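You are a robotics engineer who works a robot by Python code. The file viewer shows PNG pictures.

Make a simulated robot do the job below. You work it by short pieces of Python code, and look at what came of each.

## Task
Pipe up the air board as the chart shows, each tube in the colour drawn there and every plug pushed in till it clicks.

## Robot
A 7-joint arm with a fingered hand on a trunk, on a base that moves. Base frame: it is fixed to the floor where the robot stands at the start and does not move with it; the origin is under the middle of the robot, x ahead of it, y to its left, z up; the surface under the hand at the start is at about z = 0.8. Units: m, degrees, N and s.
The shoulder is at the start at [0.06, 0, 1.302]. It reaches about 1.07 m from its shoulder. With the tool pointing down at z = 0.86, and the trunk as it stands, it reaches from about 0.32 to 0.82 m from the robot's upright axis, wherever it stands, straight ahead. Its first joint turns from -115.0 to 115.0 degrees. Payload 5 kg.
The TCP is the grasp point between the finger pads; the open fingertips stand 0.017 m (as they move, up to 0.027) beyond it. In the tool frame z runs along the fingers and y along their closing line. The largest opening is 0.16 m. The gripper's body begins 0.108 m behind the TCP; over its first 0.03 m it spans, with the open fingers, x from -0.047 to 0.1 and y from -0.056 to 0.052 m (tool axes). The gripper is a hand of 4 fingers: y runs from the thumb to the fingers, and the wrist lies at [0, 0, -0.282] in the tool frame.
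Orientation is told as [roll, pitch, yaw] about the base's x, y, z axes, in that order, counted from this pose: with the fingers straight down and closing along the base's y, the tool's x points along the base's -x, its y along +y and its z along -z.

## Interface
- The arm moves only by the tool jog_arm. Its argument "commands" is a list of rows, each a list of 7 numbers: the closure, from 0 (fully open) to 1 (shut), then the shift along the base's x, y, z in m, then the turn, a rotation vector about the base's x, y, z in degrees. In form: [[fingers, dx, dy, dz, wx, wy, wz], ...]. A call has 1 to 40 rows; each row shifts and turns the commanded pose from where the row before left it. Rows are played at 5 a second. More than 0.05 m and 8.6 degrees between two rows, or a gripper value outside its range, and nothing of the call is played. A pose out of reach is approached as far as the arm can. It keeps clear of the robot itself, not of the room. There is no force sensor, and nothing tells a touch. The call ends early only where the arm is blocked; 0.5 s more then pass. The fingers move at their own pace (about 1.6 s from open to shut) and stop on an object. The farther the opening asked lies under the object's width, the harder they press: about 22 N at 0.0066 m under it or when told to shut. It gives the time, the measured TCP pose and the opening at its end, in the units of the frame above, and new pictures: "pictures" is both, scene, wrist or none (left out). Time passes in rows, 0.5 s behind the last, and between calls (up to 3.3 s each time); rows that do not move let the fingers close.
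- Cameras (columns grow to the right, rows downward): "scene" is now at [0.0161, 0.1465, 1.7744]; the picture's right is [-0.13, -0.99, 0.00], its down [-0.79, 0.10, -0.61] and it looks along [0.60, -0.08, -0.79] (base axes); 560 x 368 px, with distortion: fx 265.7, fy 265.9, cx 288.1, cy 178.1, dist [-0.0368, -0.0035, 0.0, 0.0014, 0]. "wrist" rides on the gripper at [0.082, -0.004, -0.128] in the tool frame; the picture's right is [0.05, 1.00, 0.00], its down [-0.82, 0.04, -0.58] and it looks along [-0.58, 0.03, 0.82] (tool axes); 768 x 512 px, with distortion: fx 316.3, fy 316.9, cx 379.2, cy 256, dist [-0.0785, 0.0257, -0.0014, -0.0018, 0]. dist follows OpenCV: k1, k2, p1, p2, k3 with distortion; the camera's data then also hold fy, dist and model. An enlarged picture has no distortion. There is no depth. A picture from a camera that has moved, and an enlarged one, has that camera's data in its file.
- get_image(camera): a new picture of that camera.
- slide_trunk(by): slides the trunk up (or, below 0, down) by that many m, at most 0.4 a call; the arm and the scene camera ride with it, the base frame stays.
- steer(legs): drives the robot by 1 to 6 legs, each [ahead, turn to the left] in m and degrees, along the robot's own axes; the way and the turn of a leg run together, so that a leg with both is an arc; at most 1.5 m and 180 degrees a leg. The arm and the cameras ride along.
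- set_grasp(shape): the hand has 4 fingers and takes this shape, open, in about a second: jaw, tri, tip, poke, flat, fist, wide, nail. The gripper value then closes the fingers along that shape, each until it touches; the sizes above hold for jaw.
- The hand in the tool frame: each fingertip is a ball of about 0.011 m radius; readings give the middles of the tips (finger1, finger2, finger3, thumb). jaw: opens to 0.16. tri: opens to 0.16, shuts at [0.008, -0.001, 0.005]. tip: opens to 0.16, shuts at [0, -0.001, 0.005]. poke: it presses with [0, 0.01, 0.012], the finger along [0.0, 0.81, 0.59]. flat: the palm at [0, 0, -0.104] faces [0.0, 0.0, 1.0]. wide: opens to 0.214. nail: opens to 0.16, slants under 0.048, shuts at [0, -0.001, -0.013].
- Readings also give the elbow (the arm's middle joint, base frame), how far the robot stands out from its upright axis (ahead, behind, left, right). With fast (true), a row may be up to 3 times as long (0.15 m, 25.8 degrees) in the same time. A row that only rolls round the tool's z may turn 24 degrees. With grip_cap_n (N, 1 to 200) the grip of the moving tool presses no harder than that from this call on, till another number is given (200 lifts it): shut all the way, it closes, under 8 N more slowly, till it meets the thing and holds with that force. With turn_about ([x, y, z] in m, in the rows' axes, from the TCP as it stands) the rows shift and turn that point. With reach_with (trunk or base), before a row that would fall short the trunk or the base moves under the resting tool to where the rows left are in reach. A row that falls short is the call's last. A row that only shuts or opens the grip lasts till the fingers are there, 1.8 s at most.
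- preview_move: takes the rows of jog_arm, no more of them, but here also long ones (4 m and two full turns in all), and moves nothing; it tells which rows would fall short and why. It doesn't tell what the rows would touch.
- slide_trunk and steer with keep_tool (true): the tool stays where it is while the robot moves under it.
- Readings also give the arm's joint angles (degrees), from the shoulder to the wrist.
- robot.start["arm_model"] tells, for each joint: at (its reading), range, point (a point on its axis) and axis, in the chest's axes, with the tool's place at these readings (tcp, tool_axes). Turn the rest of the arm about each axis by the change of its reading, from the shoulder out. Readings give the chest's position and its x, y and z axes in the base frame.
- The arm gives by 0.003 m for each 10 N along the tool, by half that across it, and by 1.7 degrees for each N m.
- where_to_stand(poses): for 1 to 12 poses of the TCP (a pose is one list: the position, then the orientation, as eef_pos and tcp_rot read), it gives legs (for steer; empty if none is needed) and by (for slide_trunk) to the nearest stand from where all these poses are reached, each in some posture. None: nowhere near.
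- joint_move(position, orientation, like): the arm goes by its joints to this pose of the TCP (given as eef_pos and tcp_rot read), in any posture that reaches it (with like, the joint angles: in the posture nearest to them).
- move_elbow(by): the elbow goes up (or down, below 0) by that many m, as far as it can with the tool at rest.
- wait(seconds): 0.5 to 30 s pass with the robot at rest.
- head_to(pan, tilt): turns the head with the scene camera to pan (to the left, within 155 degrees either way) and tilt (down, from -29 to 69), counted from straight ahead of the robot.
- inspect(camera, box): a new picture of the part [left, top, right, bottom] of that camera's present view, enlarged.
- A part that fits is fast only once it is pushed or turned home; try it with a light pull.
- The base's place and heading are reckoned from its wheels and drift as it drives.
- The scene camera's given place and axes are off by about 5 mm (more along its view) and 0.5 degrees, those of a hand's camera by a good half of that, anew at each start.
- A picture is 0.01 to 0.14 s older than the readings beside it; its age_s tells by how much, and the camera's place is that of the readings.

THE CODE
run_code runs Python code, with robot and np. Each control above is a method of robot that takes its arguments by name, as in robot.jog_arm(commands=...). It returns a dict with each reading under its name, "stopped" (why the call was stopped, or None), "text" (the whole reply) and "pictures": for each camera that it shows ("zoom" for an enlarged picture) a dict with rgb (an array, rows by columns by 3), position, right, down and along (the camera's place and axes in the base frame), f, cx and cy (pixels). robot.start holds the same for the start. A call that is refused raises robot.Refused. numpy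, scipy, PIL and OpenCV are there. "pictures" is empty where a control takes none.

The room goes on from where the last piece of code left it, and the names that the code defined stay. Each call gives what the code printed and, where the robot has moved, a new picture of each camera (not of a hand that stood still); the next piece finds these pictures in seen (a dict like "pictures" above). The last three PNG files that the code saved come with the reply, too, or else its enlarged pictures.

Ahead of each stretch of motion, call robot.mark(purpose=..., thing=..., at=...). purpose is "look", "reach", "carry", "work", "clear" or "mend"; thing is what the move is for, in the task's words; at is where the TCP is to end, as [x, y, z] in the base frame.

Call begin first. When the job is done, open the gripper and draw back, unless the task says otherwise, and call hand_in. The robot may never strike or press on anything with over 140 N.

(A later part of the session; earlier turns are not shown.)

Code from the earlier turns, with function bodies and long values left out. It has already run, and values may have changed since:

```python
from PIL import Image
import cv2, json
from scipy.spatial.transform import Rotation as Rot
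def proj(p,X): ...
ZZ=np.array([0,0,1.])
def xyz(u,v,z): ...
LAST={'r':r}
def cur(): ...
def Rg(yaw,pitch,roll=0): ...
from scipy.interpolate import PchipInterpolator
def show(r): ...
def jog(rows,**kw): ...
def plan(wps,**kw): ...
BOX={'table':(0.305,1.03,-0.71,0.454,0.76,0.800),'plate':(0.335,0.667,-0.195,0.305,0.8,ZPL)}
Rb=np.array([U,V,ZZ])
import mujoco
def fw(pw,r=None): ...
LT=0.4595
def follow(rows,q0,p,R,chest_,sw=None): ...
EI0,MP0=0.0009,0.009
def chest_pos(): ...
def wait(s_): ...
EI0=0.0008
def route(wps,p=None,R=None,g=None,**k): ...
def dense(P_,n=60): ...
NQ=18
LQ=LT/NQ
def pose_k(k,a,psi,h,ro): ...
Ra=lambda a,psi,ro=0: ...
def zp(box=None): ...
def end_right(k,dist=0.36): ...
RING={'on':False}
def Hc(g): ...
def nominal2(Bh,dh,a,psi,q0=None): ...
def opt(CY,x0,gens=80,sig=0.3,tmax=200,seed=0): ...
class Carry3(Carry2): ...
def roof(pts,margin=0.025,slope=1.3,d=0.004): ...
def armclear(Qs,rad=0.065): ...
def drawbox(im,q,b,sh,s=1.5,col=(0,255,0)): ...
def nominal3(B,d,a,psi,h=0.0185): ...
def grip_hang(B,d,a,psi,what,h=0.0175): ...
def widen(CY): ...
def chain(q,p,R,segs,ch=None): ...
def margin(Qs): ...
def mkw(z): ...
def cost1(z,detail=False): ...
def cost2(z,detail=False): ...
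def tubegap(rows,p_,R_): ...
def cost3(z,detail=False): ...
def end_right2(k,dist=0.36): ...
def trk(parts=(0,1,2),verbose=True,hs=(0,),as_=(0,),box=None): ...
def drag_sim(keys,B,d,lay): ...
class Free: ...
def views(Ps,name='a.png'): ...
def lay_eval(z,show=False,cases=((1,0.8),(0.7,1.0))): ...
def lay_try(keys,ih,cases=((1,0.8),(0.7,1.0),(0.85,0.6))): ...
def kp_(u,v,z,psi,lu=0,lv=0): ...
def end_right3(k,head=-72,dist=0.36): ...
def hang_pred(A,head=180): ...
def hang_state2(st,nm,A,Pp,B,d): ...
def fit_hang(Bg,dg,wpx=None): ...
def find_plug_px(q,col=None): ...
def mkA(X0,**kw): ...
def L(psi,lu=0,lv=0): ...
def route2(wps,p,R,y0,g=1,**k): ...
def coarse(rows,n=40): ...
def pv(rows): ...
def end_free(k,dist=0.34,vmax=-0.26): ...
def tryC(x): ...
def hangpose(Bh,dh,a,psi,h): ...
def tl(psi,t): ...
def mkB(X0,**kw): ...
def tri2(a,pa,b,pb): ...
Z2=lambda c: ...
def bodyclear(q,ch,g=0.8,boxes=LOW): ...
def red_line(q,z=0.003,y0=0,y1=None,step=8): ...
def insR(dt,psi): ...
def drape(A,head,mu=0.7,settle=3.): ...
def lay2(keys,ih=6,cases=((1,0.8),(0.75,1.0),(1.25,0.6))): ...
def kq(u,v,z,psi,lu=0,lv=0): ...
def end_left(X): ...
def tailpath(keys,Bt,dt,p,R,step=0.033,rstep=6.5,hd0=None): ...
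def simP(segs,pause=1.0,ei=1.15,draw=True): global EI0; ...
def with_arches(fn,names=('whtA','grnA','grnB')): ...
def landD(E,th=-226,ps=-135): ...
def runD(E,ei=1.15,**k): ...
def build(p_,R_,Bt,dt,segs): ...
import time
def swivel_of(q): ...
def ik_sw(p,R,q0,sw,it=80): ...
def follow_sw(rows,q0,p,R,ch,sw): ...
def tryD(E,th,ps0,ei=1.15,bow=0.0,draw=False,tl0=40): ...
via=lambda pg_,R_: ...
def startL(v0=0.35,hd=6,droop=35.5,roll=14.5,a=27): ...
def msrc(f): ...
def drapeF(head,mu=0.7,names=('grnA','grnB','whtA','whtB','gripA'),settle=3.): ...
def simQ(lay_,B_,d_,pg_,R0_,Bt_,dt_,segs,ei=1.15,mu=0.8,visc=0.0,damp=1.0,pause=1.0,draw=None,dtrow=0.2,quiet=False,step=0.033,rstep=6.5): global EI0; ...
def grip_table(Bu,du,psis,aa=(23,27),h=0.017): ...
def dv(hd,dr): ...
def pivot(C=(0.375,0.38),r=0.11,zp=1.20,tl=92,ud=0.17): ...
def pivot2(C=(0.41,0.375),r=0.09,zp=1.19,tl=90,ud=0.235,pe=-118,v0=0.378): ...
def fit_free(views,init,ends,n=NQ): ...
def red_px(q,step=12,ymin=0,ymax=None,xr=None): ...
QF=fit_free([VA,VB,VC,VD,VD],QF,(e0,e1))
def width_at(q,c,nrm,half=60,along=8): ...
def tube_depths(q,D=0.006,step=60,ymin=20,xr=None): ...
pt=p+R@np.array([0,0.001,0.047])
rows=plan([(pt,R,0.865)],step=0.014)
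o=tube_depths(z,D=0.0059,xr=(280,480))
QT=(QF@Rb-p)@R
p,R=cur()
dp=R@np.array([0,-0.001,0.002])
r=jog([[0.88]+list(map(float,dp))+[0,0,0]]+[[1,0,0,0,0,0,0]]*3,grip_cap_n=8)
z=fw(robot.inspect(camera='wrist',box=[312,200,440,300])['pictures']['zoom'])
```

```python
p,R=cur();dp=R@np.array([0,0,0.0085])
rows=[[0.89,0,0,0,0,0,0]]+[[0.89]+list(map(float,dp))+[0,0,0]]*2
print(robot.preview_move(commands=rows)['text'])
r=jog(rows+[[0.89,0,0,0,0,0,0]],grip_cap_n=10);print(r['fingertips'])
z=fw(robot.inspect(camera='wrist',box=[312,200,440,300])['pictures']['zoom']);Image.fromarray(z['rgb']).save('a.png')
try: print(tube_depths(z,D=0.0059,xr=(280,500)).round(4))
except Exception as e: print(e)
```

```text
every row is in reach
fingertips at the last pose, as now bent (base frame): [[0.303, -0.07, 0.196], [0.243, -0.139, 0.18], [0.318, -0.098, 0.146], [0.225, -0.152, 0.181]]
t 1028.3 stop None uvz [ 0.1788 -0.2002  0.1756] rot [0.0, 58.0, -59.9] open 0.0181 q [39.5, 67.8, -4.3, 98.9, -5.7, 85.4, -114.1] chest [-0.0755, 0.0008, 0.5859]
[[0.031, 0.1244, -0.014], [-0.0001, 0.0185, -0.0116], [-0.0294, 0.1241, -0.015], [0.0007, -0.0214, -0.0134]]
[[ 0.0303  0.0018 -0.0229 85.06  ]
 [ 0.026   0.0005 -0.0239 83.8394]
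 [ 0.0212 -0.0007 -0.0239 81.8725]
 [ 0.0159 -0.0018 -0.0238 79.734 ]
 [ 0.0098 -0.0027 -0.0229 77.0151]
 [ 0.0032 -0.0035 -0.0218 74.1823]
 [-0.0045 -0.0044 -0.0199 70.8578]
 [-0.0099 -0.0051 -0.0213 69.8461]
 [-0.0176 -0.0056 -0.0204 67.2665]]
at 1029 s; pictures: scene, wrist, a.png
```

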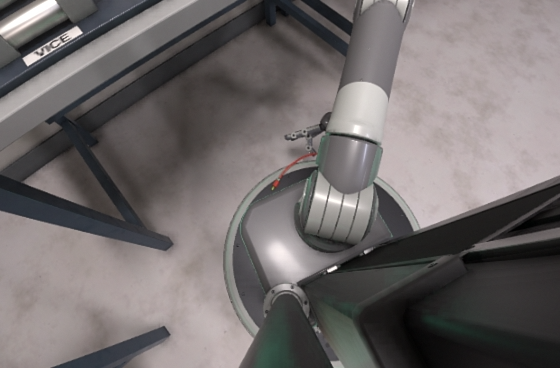

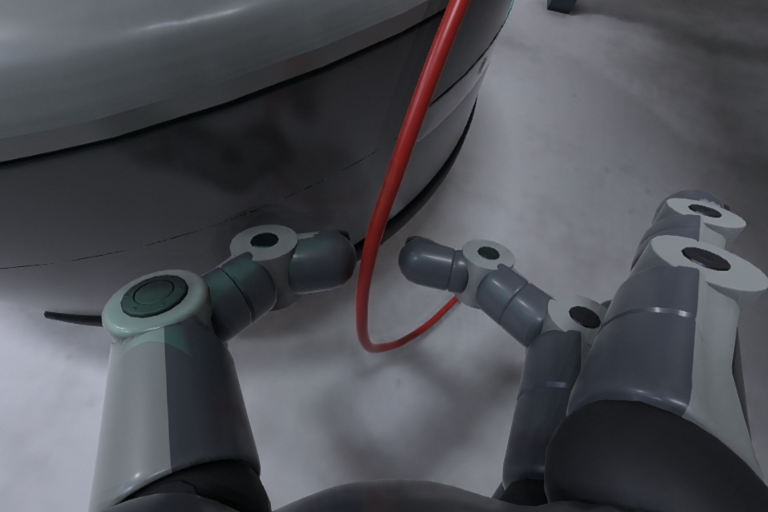

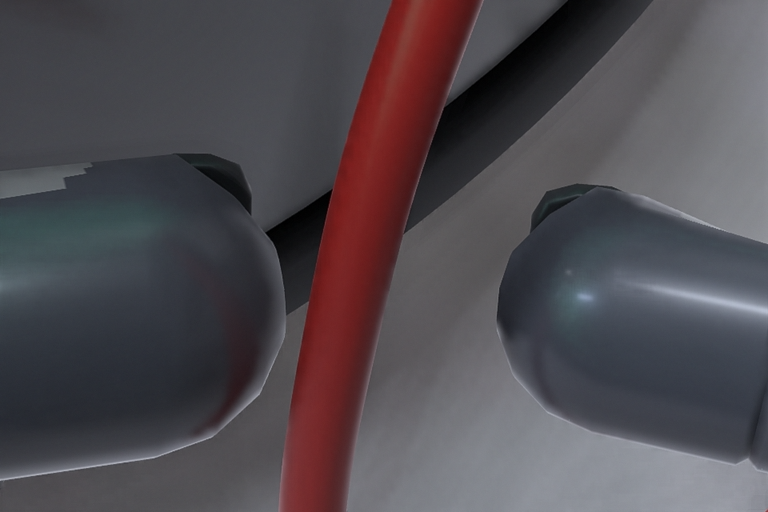

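```python
p,R=cur();dp=R@np.array([0,-0.0015,0.0])
r=jog([[0.93]+list(map(float,dp))+[0,0,0]]+[[1,0,0,0,0,0,0]]*2,grip_cap_n=10);print(r['fingertips'])
z=fw(robot.inspect(camera='wrist',box=[312,200,440,300])['pictures']['zoom']);Image.fromarray(z['rgb']).save('a.png')
```

```text
t 1032.0 stop None uvz [ 0.1758 -0.2013  0.174 ] rot [0.0, 58.0, -59.9] open 0.0 q [39.6, 67.7, -4.3, 99.0, -5.8, 85.3, -114.2] chest [-0.0755, 0.0008, 0.5859]
[[0.0306, 0.1237, -0.0129], [0.0001, 0.0077, -0.0089], [-0.0293, 0.124, -0.0138], [0.0003, -0.0102, -0.0118]]
at 1033 s; pictures: scene, wrist, a.png
```

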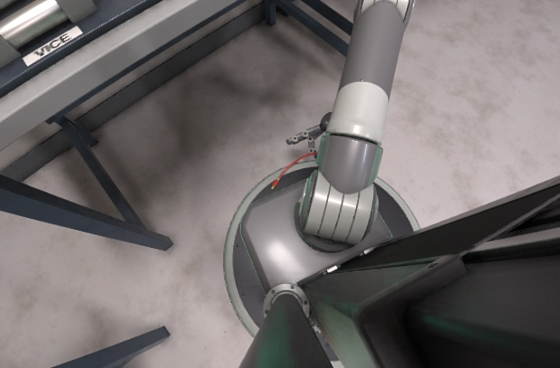

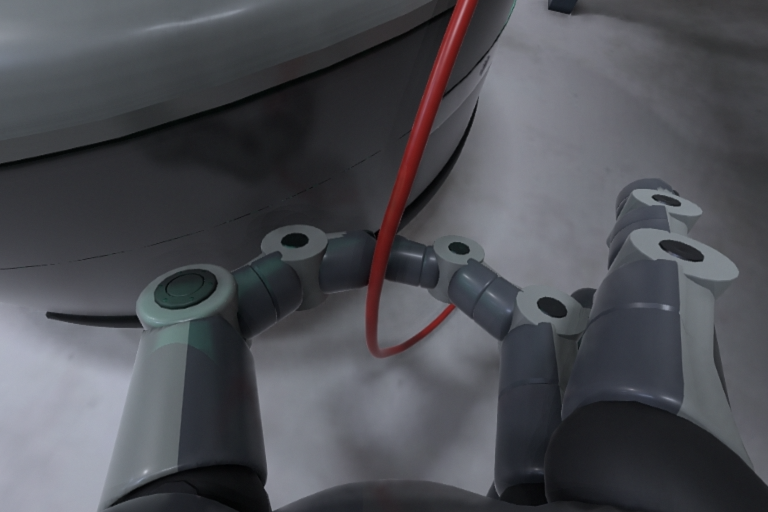

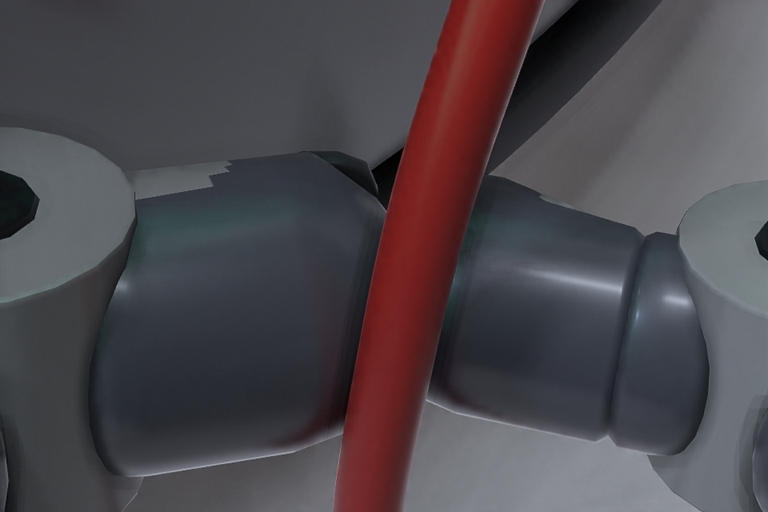

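```python
p,R=cur();RING['on']=True
wps=[(xyz(0.182,-0.27,0.225),Rg(-63,48),1),(xyz(0.17,-0.335,0.32),Rg(-68,26),1),(xyz(0.14,-0.37,0.47),Rg(-72,0),1)]
rows=route(wps,step=0.022,rstep=5);ch=chest_pos();Q=follow(rows,LAST['r']['joint angles'],p,R,ch);print([bodyclear(q_,ch)[0][0] for q_ in Q[::2]],Q[-1].round(0))
if pv(rows):
    robot.mark(purpose='mend',thing='red tube back onto the table',at=list(map(float,wps[-1][0])));r=jog(rows+[[1,0,0,0,0,0,0]]*3)
```

```text
[np.float64(0.065), np.float64(0.064), np.float64(0.071), np.float64(0.084), np.float64(0.094), np.float64(0.103), np.float64(0.112), np.float64(0.103), np.float64(0.102)] [ 29.   6. -21. 124. -13.  60. -86.   1.]
18 every row is in reach
t 1040.7 stop None uvz [ 0.1415 -0.369   0.4686] rot [-0.3, -0.1, -72.0] open 0.0 q [29.6, 5.4, -20.4, 123.6, -14.1, 60.0, -85.2] chest [-0.0758, -0.0001, 0.5849]
at 1041 s; pictures: scene, wrist
```

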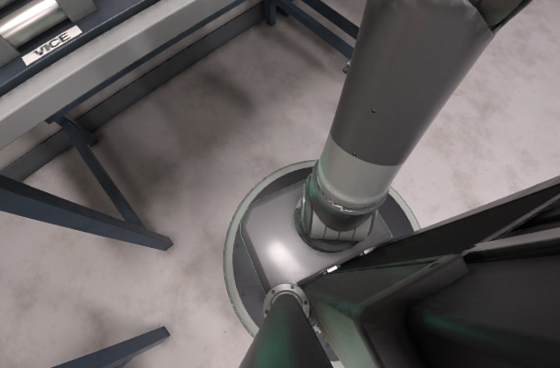

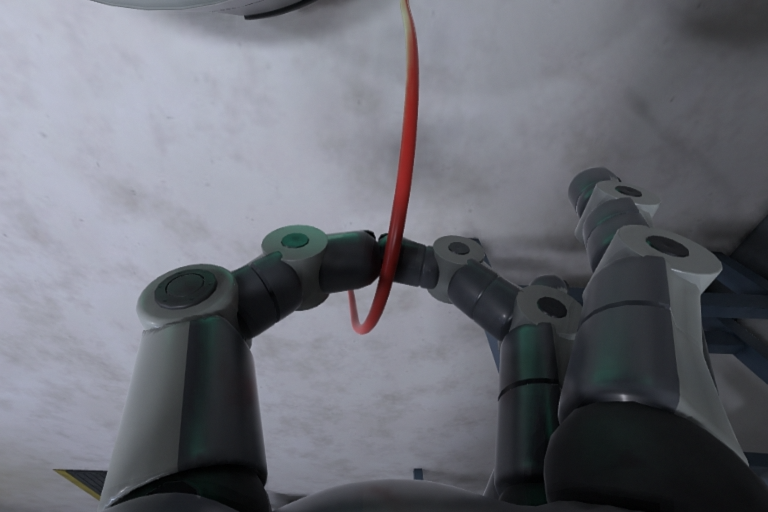

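```python
for box in ([340,10,468,110],[340,110,468,210],[320,205,448,305]):
    z=fw(robot.inspect(camera='wrist',box=box)['pictures']['zoom'])
    try: print(tube_depths(z,D=0.0059,step=120).round(4))
    except Exception as e: print(e)
z=fw(robot.inspect(camera='wrist',box=[300,225,460,345])['pictures']['zoom']);Image.fromarray(z['rgb']).save('a.png');print(LAST['r']['fingertips'])
```

```text
[[ 0.0928  0.0159  0.1032 49.3754]
 [ 0.0815  0.0195  0.0983 48.668 ]
 [ 0.0708  0.0182  0.0678 54.225 ]
 [ 0.0621  0.016   0.0427 59.917 ]]
[[ 0.0533  0.0135  0.0181 70.3552]
 [ 0.047   0.0119  0.0045 74.5538]
 [ 0.0398  0.0109 -0.0027 75.6152]
 [ 0.0325  0.0098 -0.0089 76.1062]]
[[  0.0244   0.0085  -0.0144  77.6896]
 [  0.0163   0.0072  -0.0188  76.9783]
 [  0.008    0.0057  -0.0232  76.2679]
 [  0.0552  -0.0026  -0.0939 240.5895]]
[[0.0299, 0.0955, 0.0051], [-0.0006, 0.0063, -0.0097], [-0.029, 0.0953, 0.0036], [0.0005, -0.0104, -0.0133]]
at 1044 s; pictures: a.png
```

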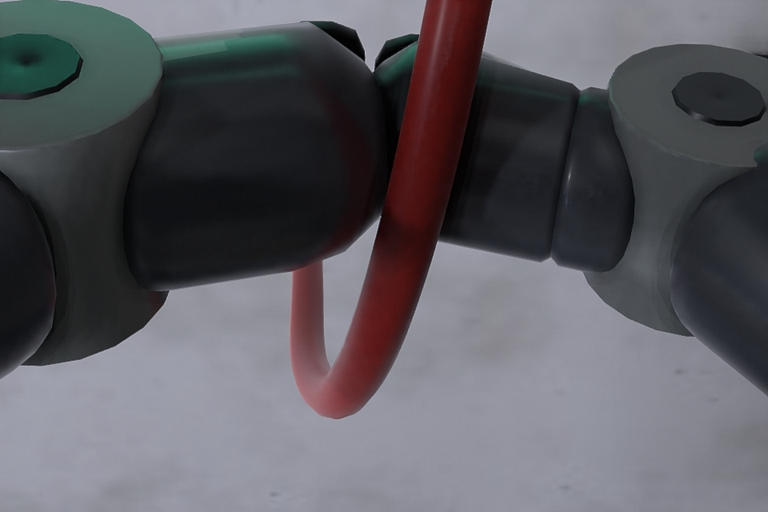

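```python
class RingSim:
    def __init__(s,c,psi,s0,mu=0.8,mur=1.0,ei=1.1,extra=''):
        """c: ring's place (uvz); s0: length of tube (without plugs) on the tool's +x side"""
        k=EI0*ei/LQ;F=lambda v:' '.join('%.6f'%x for x in v);w=extra
        for b in BOX.values(): w+='<geom type="box" pos="%s" size="%s" contype="1" conaffinity="0" friction="%f" priority="1"/>'%(F([(b[0]+b[1])/2,(b[2]+b[3])/2,(b[4]+b[5])/2]),F([(b[1]-b[0])/2,(b[3]-b[2])/2,(b[5]-b[4])/2]),mu)
        R=Rb@Rg(psi+18,0);ss=np.arange(NQ+1)*LQ-s0;fine=np.linspace(-0.5,0.5,1001);an=np.sign(fine)*1.35*(1-np.exp(-abs(fine)/0.06));X=np.cumsum(np.c_[-np.cos(an),0*an,np.sin(an)],0)*0.001;X-=X[500]
        Q=c+(np.array([np.interp(ss,fine,X[:,j]) for j in range(3)]).T+[0,0,-0.024])@R.T
        t0=(Q[1]-Q[0])/np.linalg.norm(Q[1]-Q[0]);q0=np.zeros(4);mujoco.mju_quatZ2Vec(q0,t0);G='contype="0" conaffinity="1"'
        w+='<body name="r" pos="%s" quat="%s"><freejoint/><geom type="capsule" fromto="0 0 -0.013 0 0 -0.024" size="0.007" mass="%g" %s/><geom type="capsule" fromto="0 0 -0.03 0 0 -0.04" size="0.003" mass="1e-5" %s/>'%(F(Q[0]),F(q0),MP0,G,G)
        for i in range(NQ): w+='<body name="t%d" pos="0 0 %f"><joint type="ball" stiffness="%g" damping="%g" armature="4e-6"/><geom type="capsule" fromto="0 0 0 0 0 %f" size="0.003" mass="%g" %s/>'%(i,LQ if i else 0,k*(1 if i else 2),k*0.03,LQ,0.03*LQ,G)
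        w+='<body name="t%d" pos="0 0 %f"><joint type="ball" stiffness="%g" damping="%g" armature="4e-6"/><geom type="capsule" fromto="0 0 0.013 0 0 0.024" size="0.007" mass="%g" %s/><geom type="capsule" fromto="0 0 0.03 0 0 0.04" size="0.003" mass="1e-5" %s/>'%(NQ,LQ,2*k,k*0.03,MP0,G,G)+'</body>'*(NQ+2)
        qh=np.roll(Rot.from_matrix(R).as_quat(),1);H='contype="1" conaffinity="0" friction="%f" priority="1" mass="0.1"'%mur
        w+='<body name="h" pos="%s" quat="%s"><freejoint/>'%(F(c),F(qh))+''.join('<geom type="capsule" fromto="0 %f -0.011 0 %f -0.017" size="0.011" %s/><geom type="capsule" fromto="0 %f -0.017 0 %f -0.1" size="0.012" %s/>'%(sg*0.0085,sg*0.035,H,sg*0.04,sg*0.055,H) for sg in(1,-1))+'<geom type="box" pos="0 0 -0.13" size="0.047 0.055 0.025" %s/></body><body name="m" mocap="true" pos="%s" quat="%s"/>'%(H,F(c),F(qh))
        s.m=mujoco.MjModel.from_xml_string('<mujoco><option timestep="0.002" integrator="implicitfast" viscosity="0.01" cone="elliptic" impratio="10" jacobian="sparse"/><default><geom solref="0.005 1" solimp="0.99 0.999 0.001"/></default><worldbody>%s</worldbody><equality><weld body1="m" body2="h" solref="0.005 1"/></equality></mujoco>'%w);s.d=mujoco.MjData(s.m)
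        Fr=Rot.from_quat(np.roll(q0,-1)).as_matrix();Q=np.vstack([Q,2*Q[-1]-Q[-2]])
        for i in range(NQ+1):
            t_=Fr.T@(Q[i+1]-Q[i]);t_/=np.linalg.norm(t_);ax=np.cross(ZZ,t_);rr=Rot.from_rotvec(ax/(np.linalg.norm(ax)+1e-12)*np.arctan2(np.linalg.norm(ax),t_[2]));s.d.qpos[7+4*i:11+4*i]=np.roll(rr.as_quat(),1);Fr=Fr@rr.as_matrix()
        s.k=np.r_[c,psi,0];s.m.opt.viscosity=0.1;s.rest(1.5);s.m.opt.viscosity=0.01
    rest=Free.rest;pts=Free.pts
    def hold(s):
        P=dense(s.pts()[1:-1],400);return round(float(np.linalg.norm(P-s.d.body('h').xpos,axis=1).argmin()/399*LT),3)
    def path(s,keys,speed=0.13):
        K=np.array([s.k]+[tuple(k)+(0,)*(5-len(k)) for k in keys],float);D=np.diff(K,axis=0);t_=np.r_[0,np.cumsum(np.maximum(np.linalg.norm(D[:,:3],axis=1)/speed,np.hypot(D[:,3],D[:,4])/35))];f=PchipInterpolator(t_,K);sn=[]
        for j,t in enumerate(np.arange(0.01,t_[-1],0.01)):
            k=f(t);s.d.mocap_pos[0]=k[:3];s.d.mocap_quat[0]=np.roll(Rot.from_matrix(Rb@Rg(k[3]+18,k[4])).as_quat(),1);mujoco.mj_step(s.m,s.d,5)
            if j%40==0: sn.append(s.pts())
        s.k=K[-1];return sn
    def release(s):
        b=s.m.body('h').id;s.m.geom_contype[s.m.geom_bodyid==b]=0;s.m.body_contype[b]=0
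obsT=np.array([[0.0621,0.0427],[0.0533,0.0181],[0.047,0.0045],[0.0398,-0.0027],[0.0325,-0.0089],[0.0244,-0.0144],[0.0163,-0.0188],[0.008,-0.0232],[0.0708,0.0678],[0.0815,0.0983]])
t0=time.time()
for s0 in (0.23,0.27,0.31):
    S=RingSim(np.array([0.1,0.,1.2]),0,s0);P=(S.pts()-[0.1,0,1.2])@(Rb@Rg(18,0));Pd=dense(P,300);m=Pd[:,0]>0
    print(s0,S.hold(),P[[0,-1]][:,[0,2]].round(3).tolist(),'x at z:',np.interp(obsT[:,1],Pd[m][::-1,2],Pd[m][::-1,0]).round(3))
print(obsT[:,0],time.time()-t0)
```

```text
0.23 0.229 [[0.123, 0.187], [-0.122, 0.188]] x at z: [0.081 0.066 0.055 0.047 0.039 0.031 0.019 0.001 0.092 0.102]
0.27 0.267 [[0.111, 0.235], [-0.132, 0.134]] x at z: [0.074 0.06  0.05  0.043 0.035 0.027 0.019 0.    0.083 0.091]
0.31 0.307 [[0.097, 0.286], [-0.139, 0.074]] x at z: [0.063 0.051 0.041 0.034 0.027 0.02  0.013 0.001 0.072 0.079]
[0.0621 0.0533 0.047  0.0398 0.0325 0.0244 0.0163 0.008  0.0708 0.0815] 2.4291486740112305
at 1044 s; pictures: none, as the robot has not moved
```

```python
w=fw(seen['wrist']);p,R=cur()
for ei in (0.7,0.9,1.1):
  for s0 in (0.22,0.25,0.28):
    S=RingSim(np.array([0.1,0.,1.2]),0,s0,ei=ei);P=(S.pts()-[0.1,0,1.2])@(Rb@Rg(18,0));Pd=dense(P,300);m=Pd[:,0]>0;px=np.array([proj(w,p+R@x) for x in Pd[~m]])
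    print(ei,s0,'dx',((np.interp(obsT[:,1],Pd[m][::-1,2],Pd[m][::-1,0])-obsT[:,0])[[3,2,1,0,8,9]]*1e3).round(0),'apex y %.0f end y %.0f'%(px[:,1].max(),px[-1,1]))
```

```text
0.7 0.22 dx [ 5.  4.  7. 10.  9.  5.] apex y 308 end y 210
0.7 0.25 dx [ 2.  1.  3.  5.  4. -0.] apex y 311 end y 230
0.7 0.28 dx [-2. -3. -0.  1. -0. -5.] apex y 314 end y 252
0.9 0.22 dx [ 8.  8. 12. 17. 18. 16.] apex y 312 end y 223
0.9 0.25 dx [ 4.  4.  7. 11. 11.  8.] apex y 316 end y 244
0.9 0.28 dx [-0. -1.  3.  6.  6.  2.] apex y 321 end y 269
1.1 0.22 dx [11. 11. 16. 23. 25. 25.] apex y 315 end y 234
1.1 0.25 dx [ 6.  6. 11. 16. 18. 16.] apex y 320 end y 257
1.1 0.28 dx [ 1.  1.  5. 10. 11.  8.] apex y 327 end y 284
at 1044 s; pictures: none, as the robot has not moved
```

```python
def views2(Ps,name='a.png'):
    im=np.full((600,1100,3),255,np.uint8)
    for f_ in(lambda X:(int(230-(X[1]-0.3)/0.0013),int(560-(X[0]-0.15)/0.0013)),lambda X:(int(500+(X[0]-0.15)/0.0013),int(380-(X[2]-0.8)/0.0013))):
        for b in BOX.values(): cv2.rectangle(im,f_(np.array(b[0::2],float)),f_(np.array(b[1::2],float)),(200,200,200),1)
        for P,c in Ps: cv2.polylines(im,[np.array([f_(X) for X in P],np.int32)],False,c,2 if c[0]!=c[2] or c[0]!=c[1] else 1)
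    Image.fromarray(im).save(name)
def lay3(keys,cases=((0.285,0.8,1.0,1.0),(0.26,1.0,1.0,0.9),(0.30,0.5,0.8,1.1)),psi=180,name='a.png'):
    Ps=[]
    for i,((s0,mu,mur,ei),col) in enumerate(zip(cases,((255,0,0),(0,0,255),(0,160,0),(200,120,0)))):
        S=RingSim(np.array(keys[0][:3]),psi,s0,mu=mu,mur=mur,ei=ei);sn=S.path(keys[1:]);S.rest(0.4);h=S.hold();P1=S.pts();S.release();S.rest(2.0);P=S.pts()
        dn=P[-1]-P[-2];print((s0,mu),'hold',h,'near',P1[-1].round(3),'->',P[-1].round(3),'droop %.0f'%np.degrees(np.arcsin(-dn[2]/0.03)),'far',P1[0].round(3),'->',P[0].round(3));Ps+=[(s_,(170,170,170)) for s_ in sn]*(i==0)+[(P,col)]
    views2(Ps,name)
lay3([(0.60,0.39,1.10,180),(0.53,0.39,1.03,180),(0.43,0.39,0.97,180),(0.405,0.39,0.91,180),(0.41,0.39,0.845,180)])
```

```text
(0.285, 0.8) hold 0.243 near [0.251 0.39  0.692] -> [0.219 0.39  0.678] droop 65 far [0.669 0.39  0.805] -> [0.667 0.39  0.808]
(0.26, 1.0) hold 0.233 near [0.308 0.39  0.811] -> [0.311 0.39  0.812] droop 68 far [0.637 0.39  0.81 ] -> [0.634 0.39  0.808]
(0.3, 0.5) hold 0.297 near [0.258 0.39  0.747] -> [0.221 0.39  0.741] droop 42 far [0.723 0.39  0.806] -> [0.718 0.39  0.808]
at 1044 s; pictures: a.png
```

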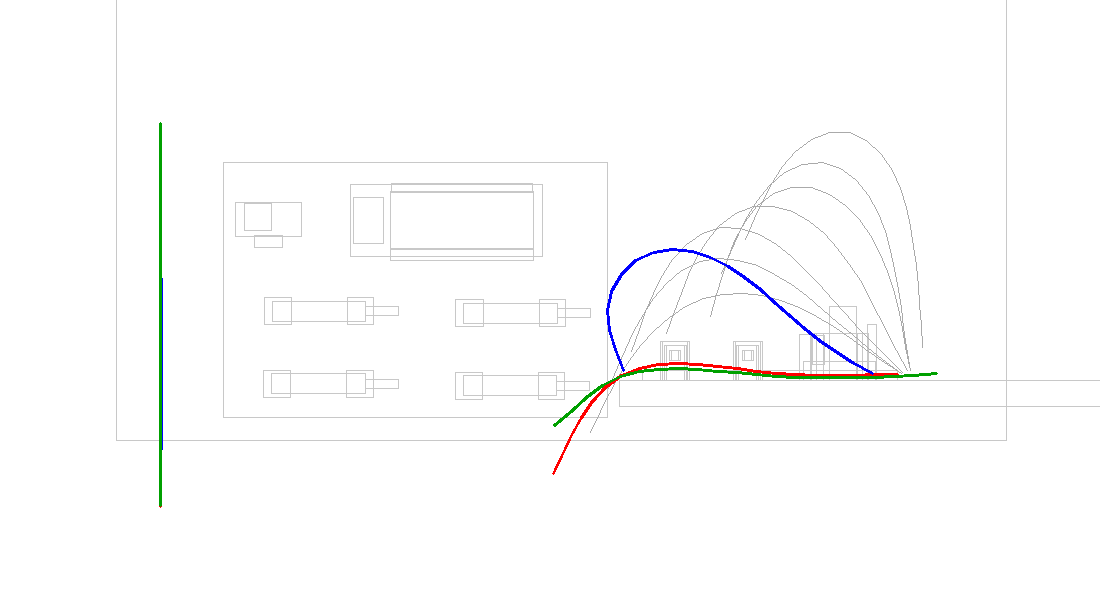

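```python
cs=((0.285,0.8,1.0,1.0),(0.26,1.0,1.0,0.9),(0.30,0.5,0.8,1.1),(0.26,0.5,0.8,0.9))
lay3([(0.56,0.39,1.10,180),(0.49,0.39,1.04,180),(0.395,0.39,0.995,180),(0.38,0.39,0.945,180),(0.41,0.39,0.89,180),(0.47,0.39,0.85,180)],cases=cs)
lay3([(0.56,0.39,1.10,180),(0.49,0.39,1.04,180),(0.395,0.39,0.995,180),(0.375,0.39,0.94,180),(0.36,0.39,0.87,180),(0.37,0.39,0.835,180)],cases=cs,name='b.png')
```

```text
(0.285, 0.8) hold 0.146 near [0.243 0.39  0.656] -> [0.228 0.39  0.633] droop 77 far [0.631 0.39  0.808] -> [0.628 0.39  0.807]
(0.26, 1.0) hold 0.102 near [0.253 0.39  0.612] -> [0.227 0.39  0.584] droop 81 far [0.585 0.39  0.809] -> [0.582 0.39  0.807]
(0.3, 0.5) hold 0.208 near [0.243 0.39  0.725] -> [0.217 0.39  0.708] droop 54 far [0.696 0.39  0.806] -> [0.691 0.39  0.808]
(0.26, 0.5) hold 0.153 near [0.243 0.39  0.664] -> [0.231 0.39  0.633] droop 77 far [0.639 0.39  0.807] -> [0.629 0.39  0.807]
(0.285, 0.8) hold 0.234 near [0.257 0.39  0.633] -> [0.227 0.39  0.612] droop 78 far [0.613 0.39  0.806] -> [0.609 0.39  0.807]
(0.26, 1.0) hold 0.193 near [0.259 0.39  0.593] -> [0.228 0.39  0.573] droop 81 far [0.572 0.39  0.807] -> [0.569 0.39  0.806]
(0.3, 0.5) hold 0.275 near [0.256 0.39  0.675] -> [0.226 0.39  0.641] droop 75 far [0.654 0.39  0.805] -> [0.636 0.39  0.807]
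(0.26, 0.5) hold 0.208 near [0.258 0.39  0.609] -> [ 0.265  0.39  -0.038] droop 79 far [0.59  0.39  0.806] -> [0.134 0.39  0.43 ]
at 1044 s; pictures: a.png, b.png
```

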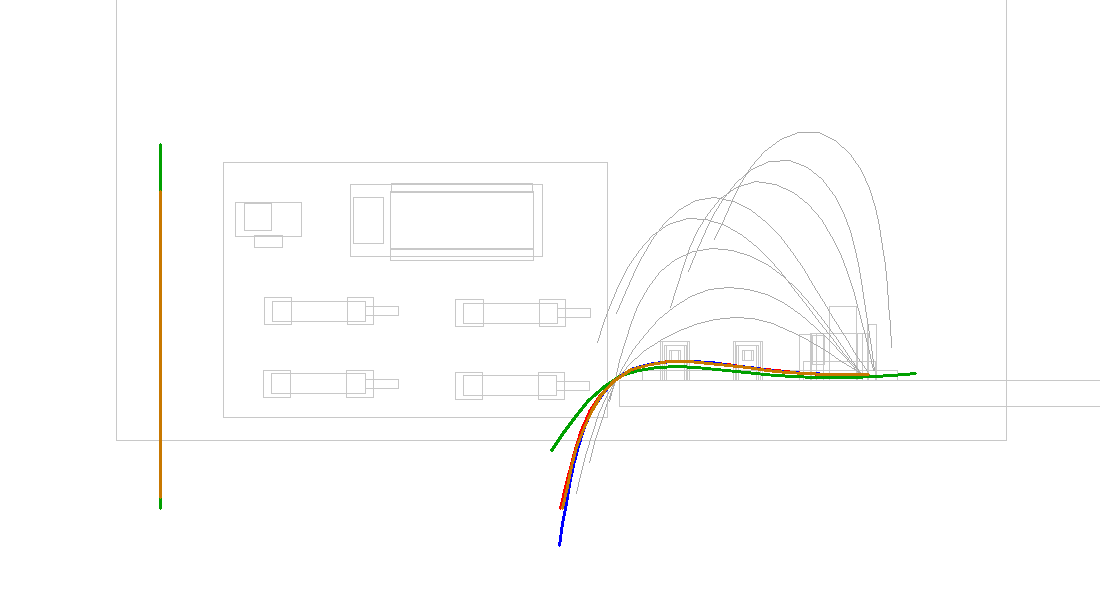

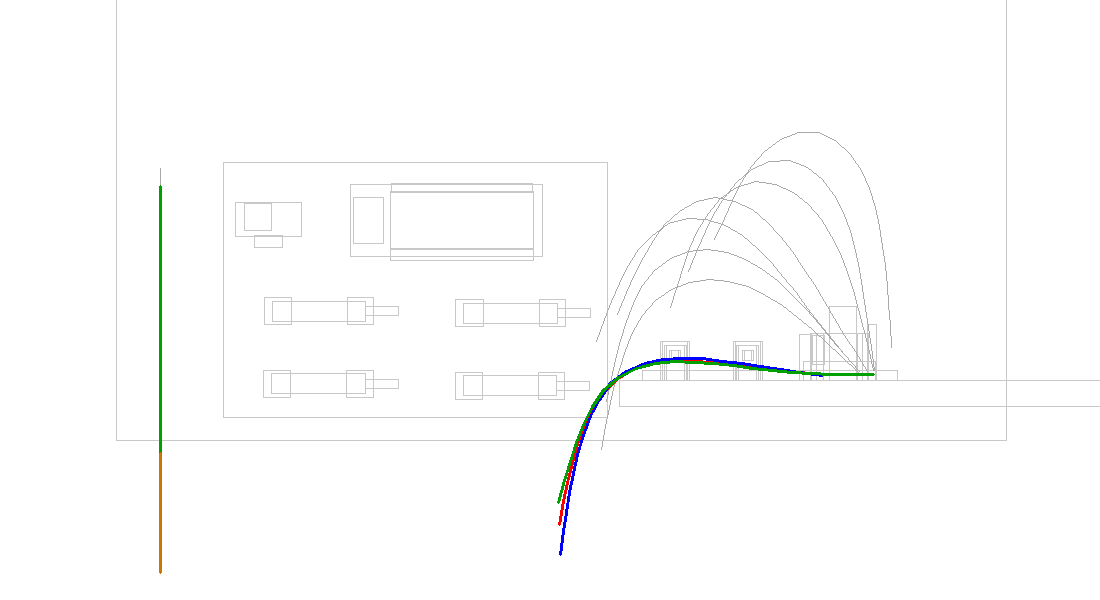

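```python
def lay4(keys,cases,psi=180,name='a.png',rel=True):
    Ps=[]
    for i,((s0,mu,mur,ei,dy),col) in enumerate(zip(cases,((255,0,0),(0,0,255),(0,160,0),(200,120,0),(200,0,200)))):
        S=RingSim(np.array(keys[0][:3])+[0,dy,0],psi+dy*400,s0,mu=mu,mur=mur,ei=ei);sn=S.path([tuple(np.array(keys[0])+[0,dy,-0.001,dy*400,0])]+keys[1:]);S.rest(0.4);h=S.hold();P1=S.pts()
        if rel: S.release();S.rest(2.0)
        P=S.pts();dn=P[-1]-P[-2];print((s0,mu,dy),'hold',h,'near',P1[-1].round(3),'->',P[-1].round(3),'droop %.0f head %.0f'%(np.degrees(np.arcsin(-dn[2]/0.03)),np.degrees(np.arctan2(-dn[1],-dn[0]))),'far',P1[0].round(3),'->',P[0].round(3),'v range',np.vstack(sn)[:,1].min().round(3),np.vstack(sn)[:,1].max().round(3));Ps+=[(s_,(170,170,170)) for s_ in sn]*(i==0)+[(P,col)]
    views2(Ps,name)
cs=((0.285,0.8,1.0,1.0,0.01),(0.26,1.0,1.0,0.9,-0.01),(0.30,0.5,0.8,1.1,0.015),(0.27,0.6,1.0,1.0,-0.015))
t0=time.time()
lay4([(0.72,0.385,1.10,180,20),(0.66,0.385,1.02,180,20),(0.60,0.385,0.95,180,22),(0.54,0.385,0.89,180,25),(0.46,0.385,0.855,180,25),(0.36,0.385,0.845,180,20)],cs);print(time.time()-t0)
```

```text
(0.285, 0.8, 0.01) hold 0.403 near [0.276 0.364 0.837] -> [0.256 0.363 0.794] droop 11 head -4 far [0.773 0.379 0.808] -> [0.773 0.375 0.808] v range 0.267 0.409
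(0.26, 1.0, -0.01) hold 0.397 near [0.415 0.339 0.806] -> [-0.209  0.63  -3.944] droop 76 head 12 far [0.703 0.411 0.807] -> [-0.101  0.642 -3.436] v range 0.353 0.444
(0.3, 0.5, 0.015) hold 0.36 near [0.261 0.353 0.788] -> [0.23  0.357 0.764] droop 31 head 5 far [0.735 0.393 0.807] -> [0.737 0.395 0.808] v range 0.283 0.435
(0.27, 0.6, -0.015) hold 0.395 near [0.39  0.317 0.808] -> [-0.066  0.675 -6.613] droop 50 head 21 far [0.709 0.42  0.807] -> [ 0.351  0.824 -6.531] v range 0.317 0.458
19.54671621322632
at 1044 s; pictures: a.png
```

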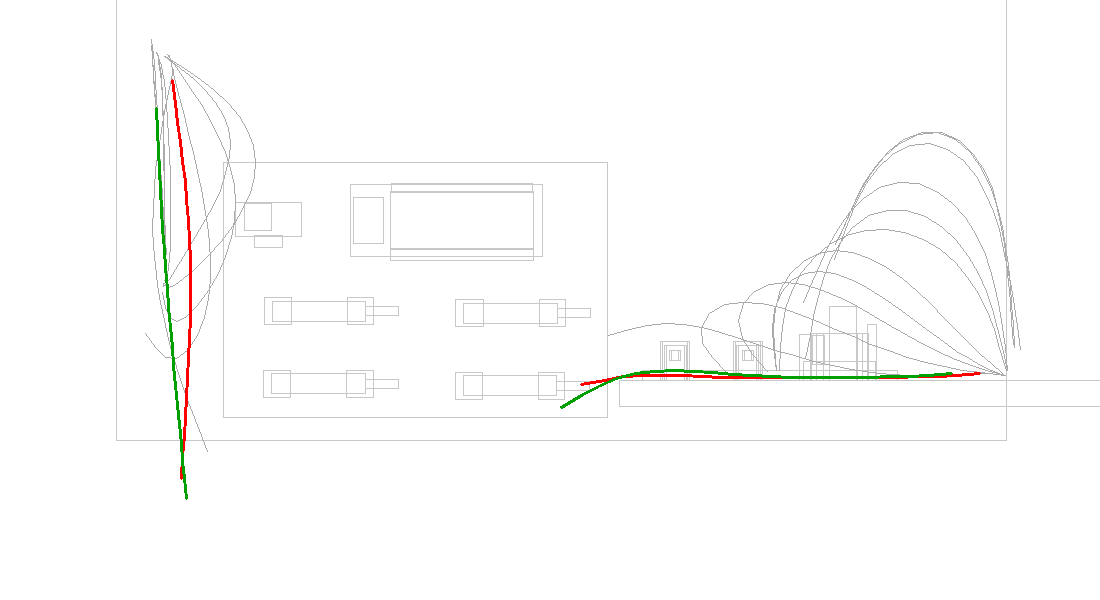

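```python
def lay5(keys,cases,name='a.png',rel=True,speed=0.13):
    Ps=[]
    for i,((s0,mu,mur,ei,dy),col) in enumerate(zip(cases,((255,0,0),(0,0,255),(0,160,0),(200,120,0),(200,0,200),(0,180,180)))):
        S=RingSim(np.array(keys[0][:3])+[0,dy,0],keys[0][3]+dy*300,s0,mu=mu,mur=mur,ei=ei);S.k[3]=keys[0][3]+dy*300;sn=S.path([tuple(np.array(keys[1])+[0,dy,0,dy*300,0])]+keys[2:],speed=speed);S.rest(0.4);h=S.hold();P1=S.pts()
        if rel: S.release();S.rest(1.5)
        P=S.pts();o=1 if P1[0,0]>P1[-1,0] else -1;P=P[::o];P1=P1[::o];dn=P[-1]-P[-2];print((s0,mu,dy),'hold',h,'near',P1[-1].round(3),'->',P[-1].round(3),'droop %.0f head %.0f'%(np.degrees(np.arcsin(-dn[2]/0.03)),np.degrees(np.arctan2(-dn[1],-dn[0]))),'far',P1[0].round(3),'->',P[0].round(3),'v',np.vstack(sn)[:,1].min().round(3),np.vstack(sn)[:,1].max().round(3));Ps+=[(s_,(170,170,170)) for s_ in sn]*(i==0)+[(P,col)]
    views2(Ps,name)
cs=((0.285,0.8,1.0,1.0,0.0),(0.26,1.0,1.0,0.9,-0.008),(0.30,0.5,0.8,1.1,0.008),(0.27,0.6,1.0,1.0,-0.008),(0.29,1.0,1.2,1.1,0.008))
lay5([(0.70,0.405,1.10,180,20),(0.64,0.405,1.02,180,20),(0.585,0.40,0.955,180,22),(0.53,0.378,0.905,180,25),(0.45,0.372,0.87,180,25),(0.38,0.378,0.865,180,20),(0.335,0.38,0.85,180,15)],cs)
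lay5([(0.33,0.385,1.08,360,0),(0.34,0.385,0.93,360,0),(0.40,0.385,0.95,360,0),(0.48,0.385,0.97,360,0),(0.56,0.385,0.93,360,0),(0.62,0.38,0.875,360,0),(0.69,0.38,0.85,360,0)][0:1]+[(0.36,0.385,1.0,360,0),(0.44,0.385,0.975,360,0),(0.52,0.385,0.95,360,0),(0.59,0.38,0.89,360,0),(0.68,0.38,0.855,360,0)],cs,name='b.png')
```

```text
(0.285, 0.8, 0.0) hold 0.374 near [0.232 0.352 0.826] -> [0.225 0.358 0.73 ] droop 48 head 4 far [0.725 0.386 0.808] -> [0.712 0.386 0.808] v 0.28 0.406
(0.26, 1.0, -0.008) hold 0.304 near [0.257 0.31  0.723] -> [0.236 0.368 0.642] droop 78 head -6 far [0.645 0.351 0.806] -> [0.64  0.35  0.807] v 0.314 0.429
(0.3, 0.5, 0.008) hold 0.342 near [0.234 0.357 0.763] -> [0.218 0.36  0.683] droop 63 head 5 far [0.684 0.397 0.806] -> [0.669 0.396 0.808] v 0.295 0.418
(0.27, 0.6, -0.008) hold 0.329 near [0.227 0.398 0.748] -> [0.228 0.385 0.666] droop 70 head -1 far [0.67  0.366 0.806] -> [0.659 0.362 0.807] v 0.304 0.463
(0.29, 1.0, 0.008) hold 0.381 near [0.237 0.363 0.836] -> [0.223 0.358 0.751] droop 37 head 5 far [0.733 0.393 0.808] -> [0.723 0.394 0.808] v 0.288 0.418
(0.285, 0.8, 0.0) hold 0.379 near [0.281 0.383 0.798] -> [0.276 0.383 0.801] droop 3 head -0 far [0.778 0.38  0.825] -> [0.796 0.379 0.808] v 0.379 0.386
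(0.26, 1.0, -0.008) hold 0.38 near [0.282 0.378 0.799] -> [0.274 0.378 0.801] droop 4 head 20 far [0.767 0.327 0.835] -> [0.772 0.35  0.808] v 0.329 0.395
(0.3, 0.5, 0.008) hold 0.38 near [0.281 0.386 0.798] -> [0.277 0.386 0.802] droop 3 head -1 far [0.777 0.379 0.824] -> [0.797 0.378 0.808] v 0.378 0.399
(0.27, 0.6, -0.008) hold 0.379 near [0.281 0.383 0.796] -> [0.277 0.384 0.801] droop 3 head -1 far [0.778 0.38  0.826] -> [0.796 0.379 0.808] v 0.372 0.388
(0.29, 1.0, 0.008) hold 0.392 near [0.278 0.384 0.796] -> [0.268 0.384 0.8  ] droop 5 head -1 far [0.767 0.38  0.819] -> [0.787 0.379 0.808] v 0.379 0.399
at 1044 s; pictures: a.png, b.png
```

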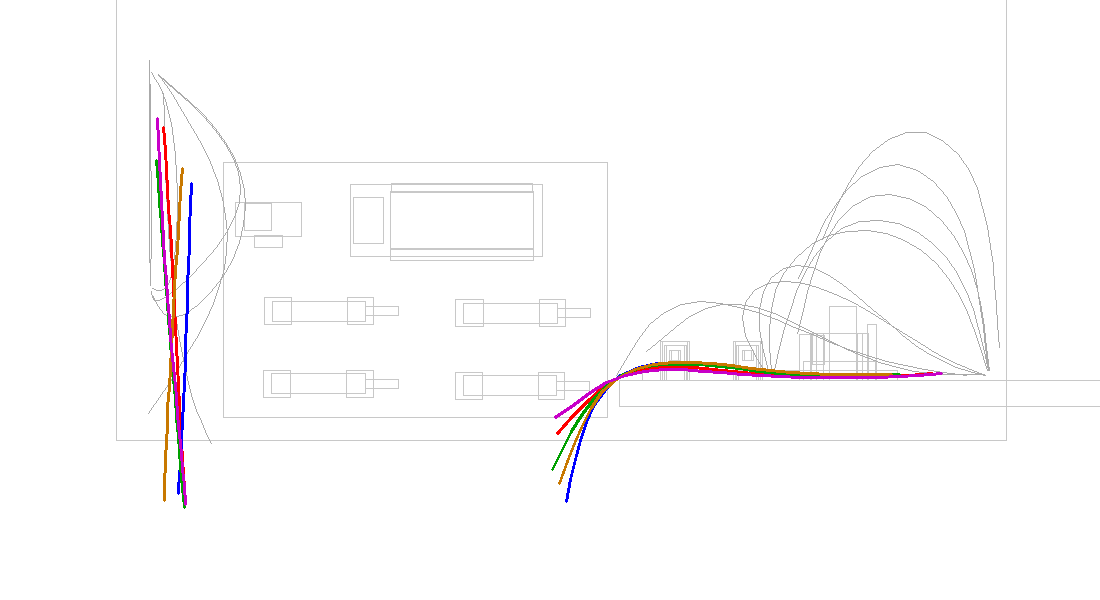

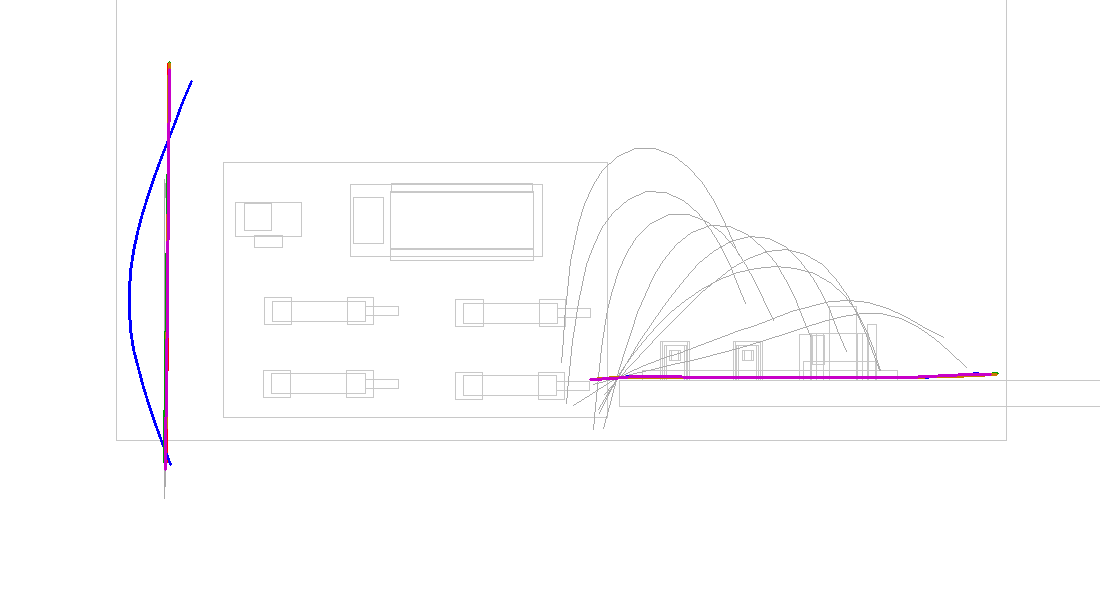

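```python
q=LAST['r']['joint angles'];ch=chest_pos();print([(round(dz,2),)+bodyclear(q,ch+[0,0,dz])[0] for dz in np.arange(0,0.71,0.1)])
r=robot.slide_trunk(by=0.4);LAST['r']=r;show(r)
if not r['stopped']:
    r=robot.slide_trunk(by=0.3);LAST['r']=r;show(r)
```

```text
[(np.float64(0.0), np.float64(0.101), 'palm2', 'table'), (np.float64(0.1), np.float64(0.105), 'wrist', 'table'), (np.float64(0.2), np.float64(0.07), 'f12', 'table'), (np.float64(0.3), np.float64(0.029), 'f12', 'table'), (np.float64(0.4), np.float64(0.082), 'f12', 'table'), (np.float64(0.5), np.float64(0.154), 'f12', 'board'), (np.float64(0.6), np.float64(0.154), 'f12', 'board'), (np.float64(0.7), np.float64(0.189), 'f12', 'board')]
t 1051.2 stop None uvz [ 0.1424 -0.3674  0.869 ] rot [-0.3, -0.1, -72.0] open 0.0 q [28.0, 5.5, -22.0, 123.6, -13.8, 60.0, -85.4] chest [-0.0758, -0.0003, 0.9837]
t 1055.5 stop None uvz [ 0.1416 -0.3673  1.1699] rot [-0.2, -0.1, -72.0] open 0.0 q [27.1, 5.5, -23.0, 123.7, -13.7, 60.0, -85.5] chest [-0.0752, 0.0017, 1.2845]
at 1056 s; pictures: scene, wrist
```

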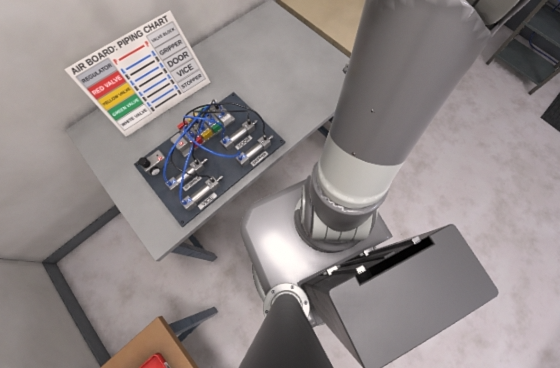

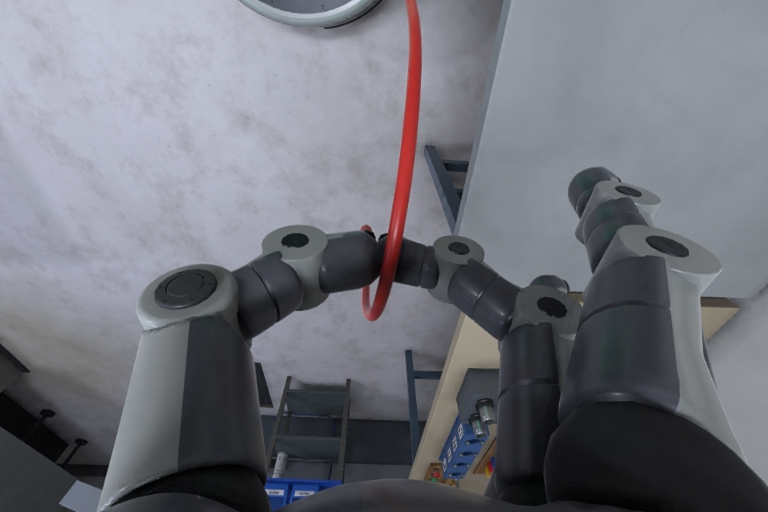

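```python
ims=[]
for i in range(3):
    z=fw(robot.inspect(camera='wrist',box=[300,205,480,325])['pictures']['zoom']);ims.append(z['rgb'][:,200:560])
    if i<2: wait(0.5)
Image.fromarray(np.hstack(ims)).save('a.png')
o=[]
for box in ([340,10,468,110],[340,110,468,210],[320,205,448,290]):
    z=fw(robot.inspect(camera='wrist',box=box)['pictures']['zoom'])
    try: o.append(tube_depths(z,D=0.0059,step=120,xr=(330,600) if box[1]>200 else None))
    except Exception as e: print(e)
o=np.vstack(o);print(o.round(4))
```

```text
[[ 0.0929  0.0145  0.1023 49.6082]
 [ 0.0813  0.0146  0.0665 56.7675]
 [ 0.0719  0.0139  0.0441 61.8559]
 [ 0.0636  0.0128  0.0276 65.8293]
 [ 0.0541  0.0117  0.0133 72.7992]
 [ 0.0471  0.0108  0.0043 74.6978]
 [ 0.0399  0.0099 -0.003  75.7731]
 [ 0.0325  0.009  -0.0091 76.1972]
 [ 0.0248  0.0078 -0.0147 91.3463]
 [ 0.0181  0.0069 -0.0186 90.7945]
 [ 0.0112  0.0059 -0.0224 90.2278]
 [ 0.0026  0.0049 -0.0242 87.6928]]
at 1061 s; pictures: scene, wrist, a.png
```

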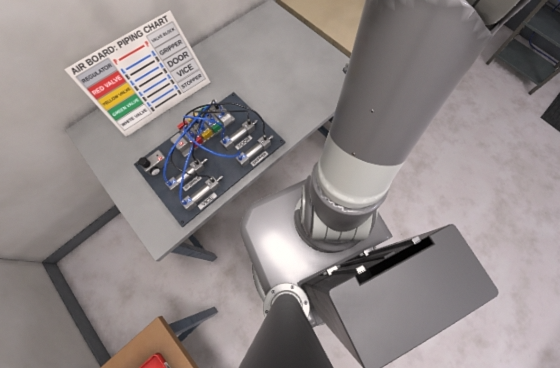

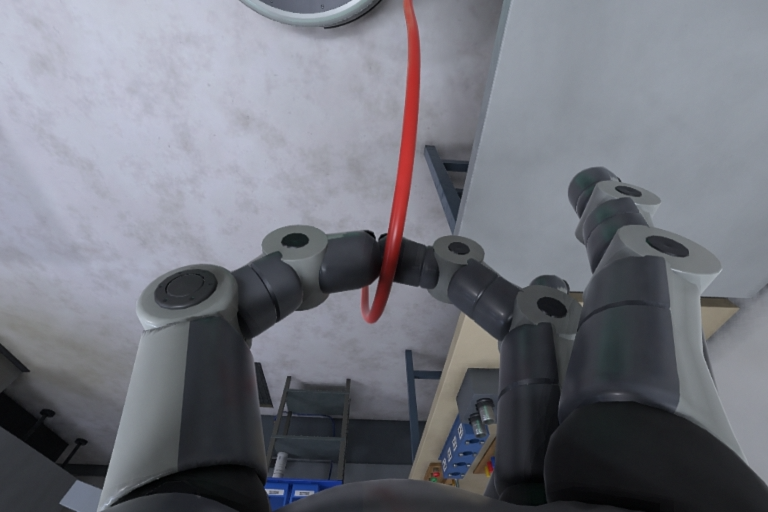

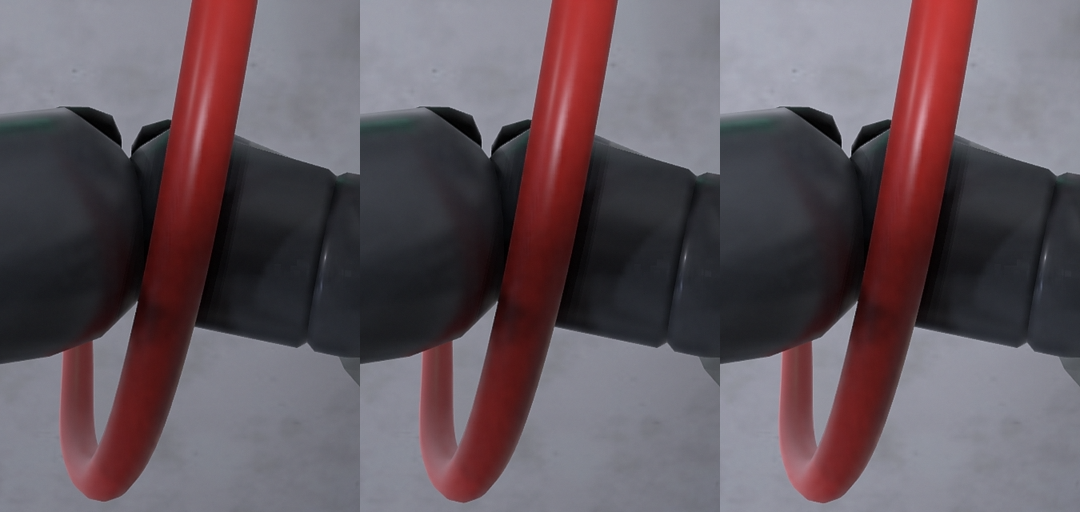

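```python
cs=((0.26,0.8,1.0,1.0,0.0),(0.245,1.0,1.0,0.9,-0.008),(0.275,0.5,0.8,1.1,0.008),(0.255,0.6,1.0,1.0,-0.008),(0.27,1.0,1.2,1.1,0.008))
kA=[(0.76,0.405,1.09,176,35),(0.71,0.405,1.01,176,35),(0.66,0.402,0.95,176,38),(0.60,0.388,0.89,174,42),(0.52,0.380,0.852,172,42),(0.43,0.382,0.848,170,36),(0.36,0.385,0.848,170,28)]
lay5(kA,cs)
kB=[(0.76,0.405,1.09,176,35),(0.70,0.405,1.01,176,35),(0.63,0.402,0.96,176,38),(0.56,0.388,0.91,174,42),(0.49,0.380,0.875,172,42),(0.42,0.382,0.865,170,36),(0.36,0.385,0.85,170,28)]
lay5(kB,cs,name='b.png')
```

```text
(0.26, 0.8, 0.0) hold 0.36 near [0.261 0.39  0.784] -> [0.231 0.389 0.757] droop 36 head -1 far [0.736 0.388 0.807] -> [0.736 0.387 0.808] v 0.31 0.467
(0.245, 1.0, -0.008) hold 0.365 near [0.268 0.411 0.785] -> [0.236 0.41  0.761] droop 34 head -12 far [0.738 0.369 0.807] -> [0.738 0.364 0.808] v 0.306 0.461
(0.275, 0.5, 0.008) hold 0.356 near [0.261 0.402 0.777] -> [0.226 0.395 0.755] droop 35 head -4 far [0.73  0.378 0.807] -> [0.729 0.376 0.808] v 0.282 0.459
(0.255, 0.6, -0.008) hold 0.336 near [0.264 0.383 0.746] -> [0.222 0.39  0.72 ] droop 52 head -2 far [0.706 0.37  0.806] -> [0.702 0.371 0.808] v 0.35 0.436
(0.27, 1.0, 0.008) hold 0.366 near [0.254 0.382 0.803] -> [0.232 0.374 0.762] droop 32 head 2 far [0.74  0.395 0.807] -> [0.739 0.395 0.808] v 0.29 0.417
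(0.26, 0.8, 0.0) hold 0.306 near [0.263 0.429 0.726] -> [0.22  0.409 0.685] droop 62 head -17 far [0.671 0.349 0.806] -> [0.668 0.346 0.807] v 0.296 0.442
(0.245, 1.0, -0.008) hold 0.322 near [0.252 0.413 0.743] -> [0.233 0.402 0.69 ] droop 65 head -10 far [0.681 0.346 0.806] -> [0.679 0.343 0.808] v 0.302 0.471
(0.275, 0.5, 0.008) hold 0.34 near [0.259 0.37  0.76 ] -> [0.219 0.375 0.725] droop 48 head 3 far [0.709 0.402 0.806] -> [0.704 0.403 0.808] v 0.319 0.433
(0.255, 0.6, -0.008) hold 0.309 near [0.265 0.412 0.723] -> [0.221 0.4   0.675] droop 65 head -19 far [0.672 0.348 0.806] -> [0.662 0.347 0.808] v 0.296 0.455
(0.27, 1.0, 0.008) hold 0.349 near [0.25  0.349 0.792] -> [0.224 0.372 0.745] droop 41 head 2 far [0.724 0.385 0.807] -> [0.722 0.386 0.808] v 0.312 0.445
at 1061 s; pictures: a.png, b.png
```

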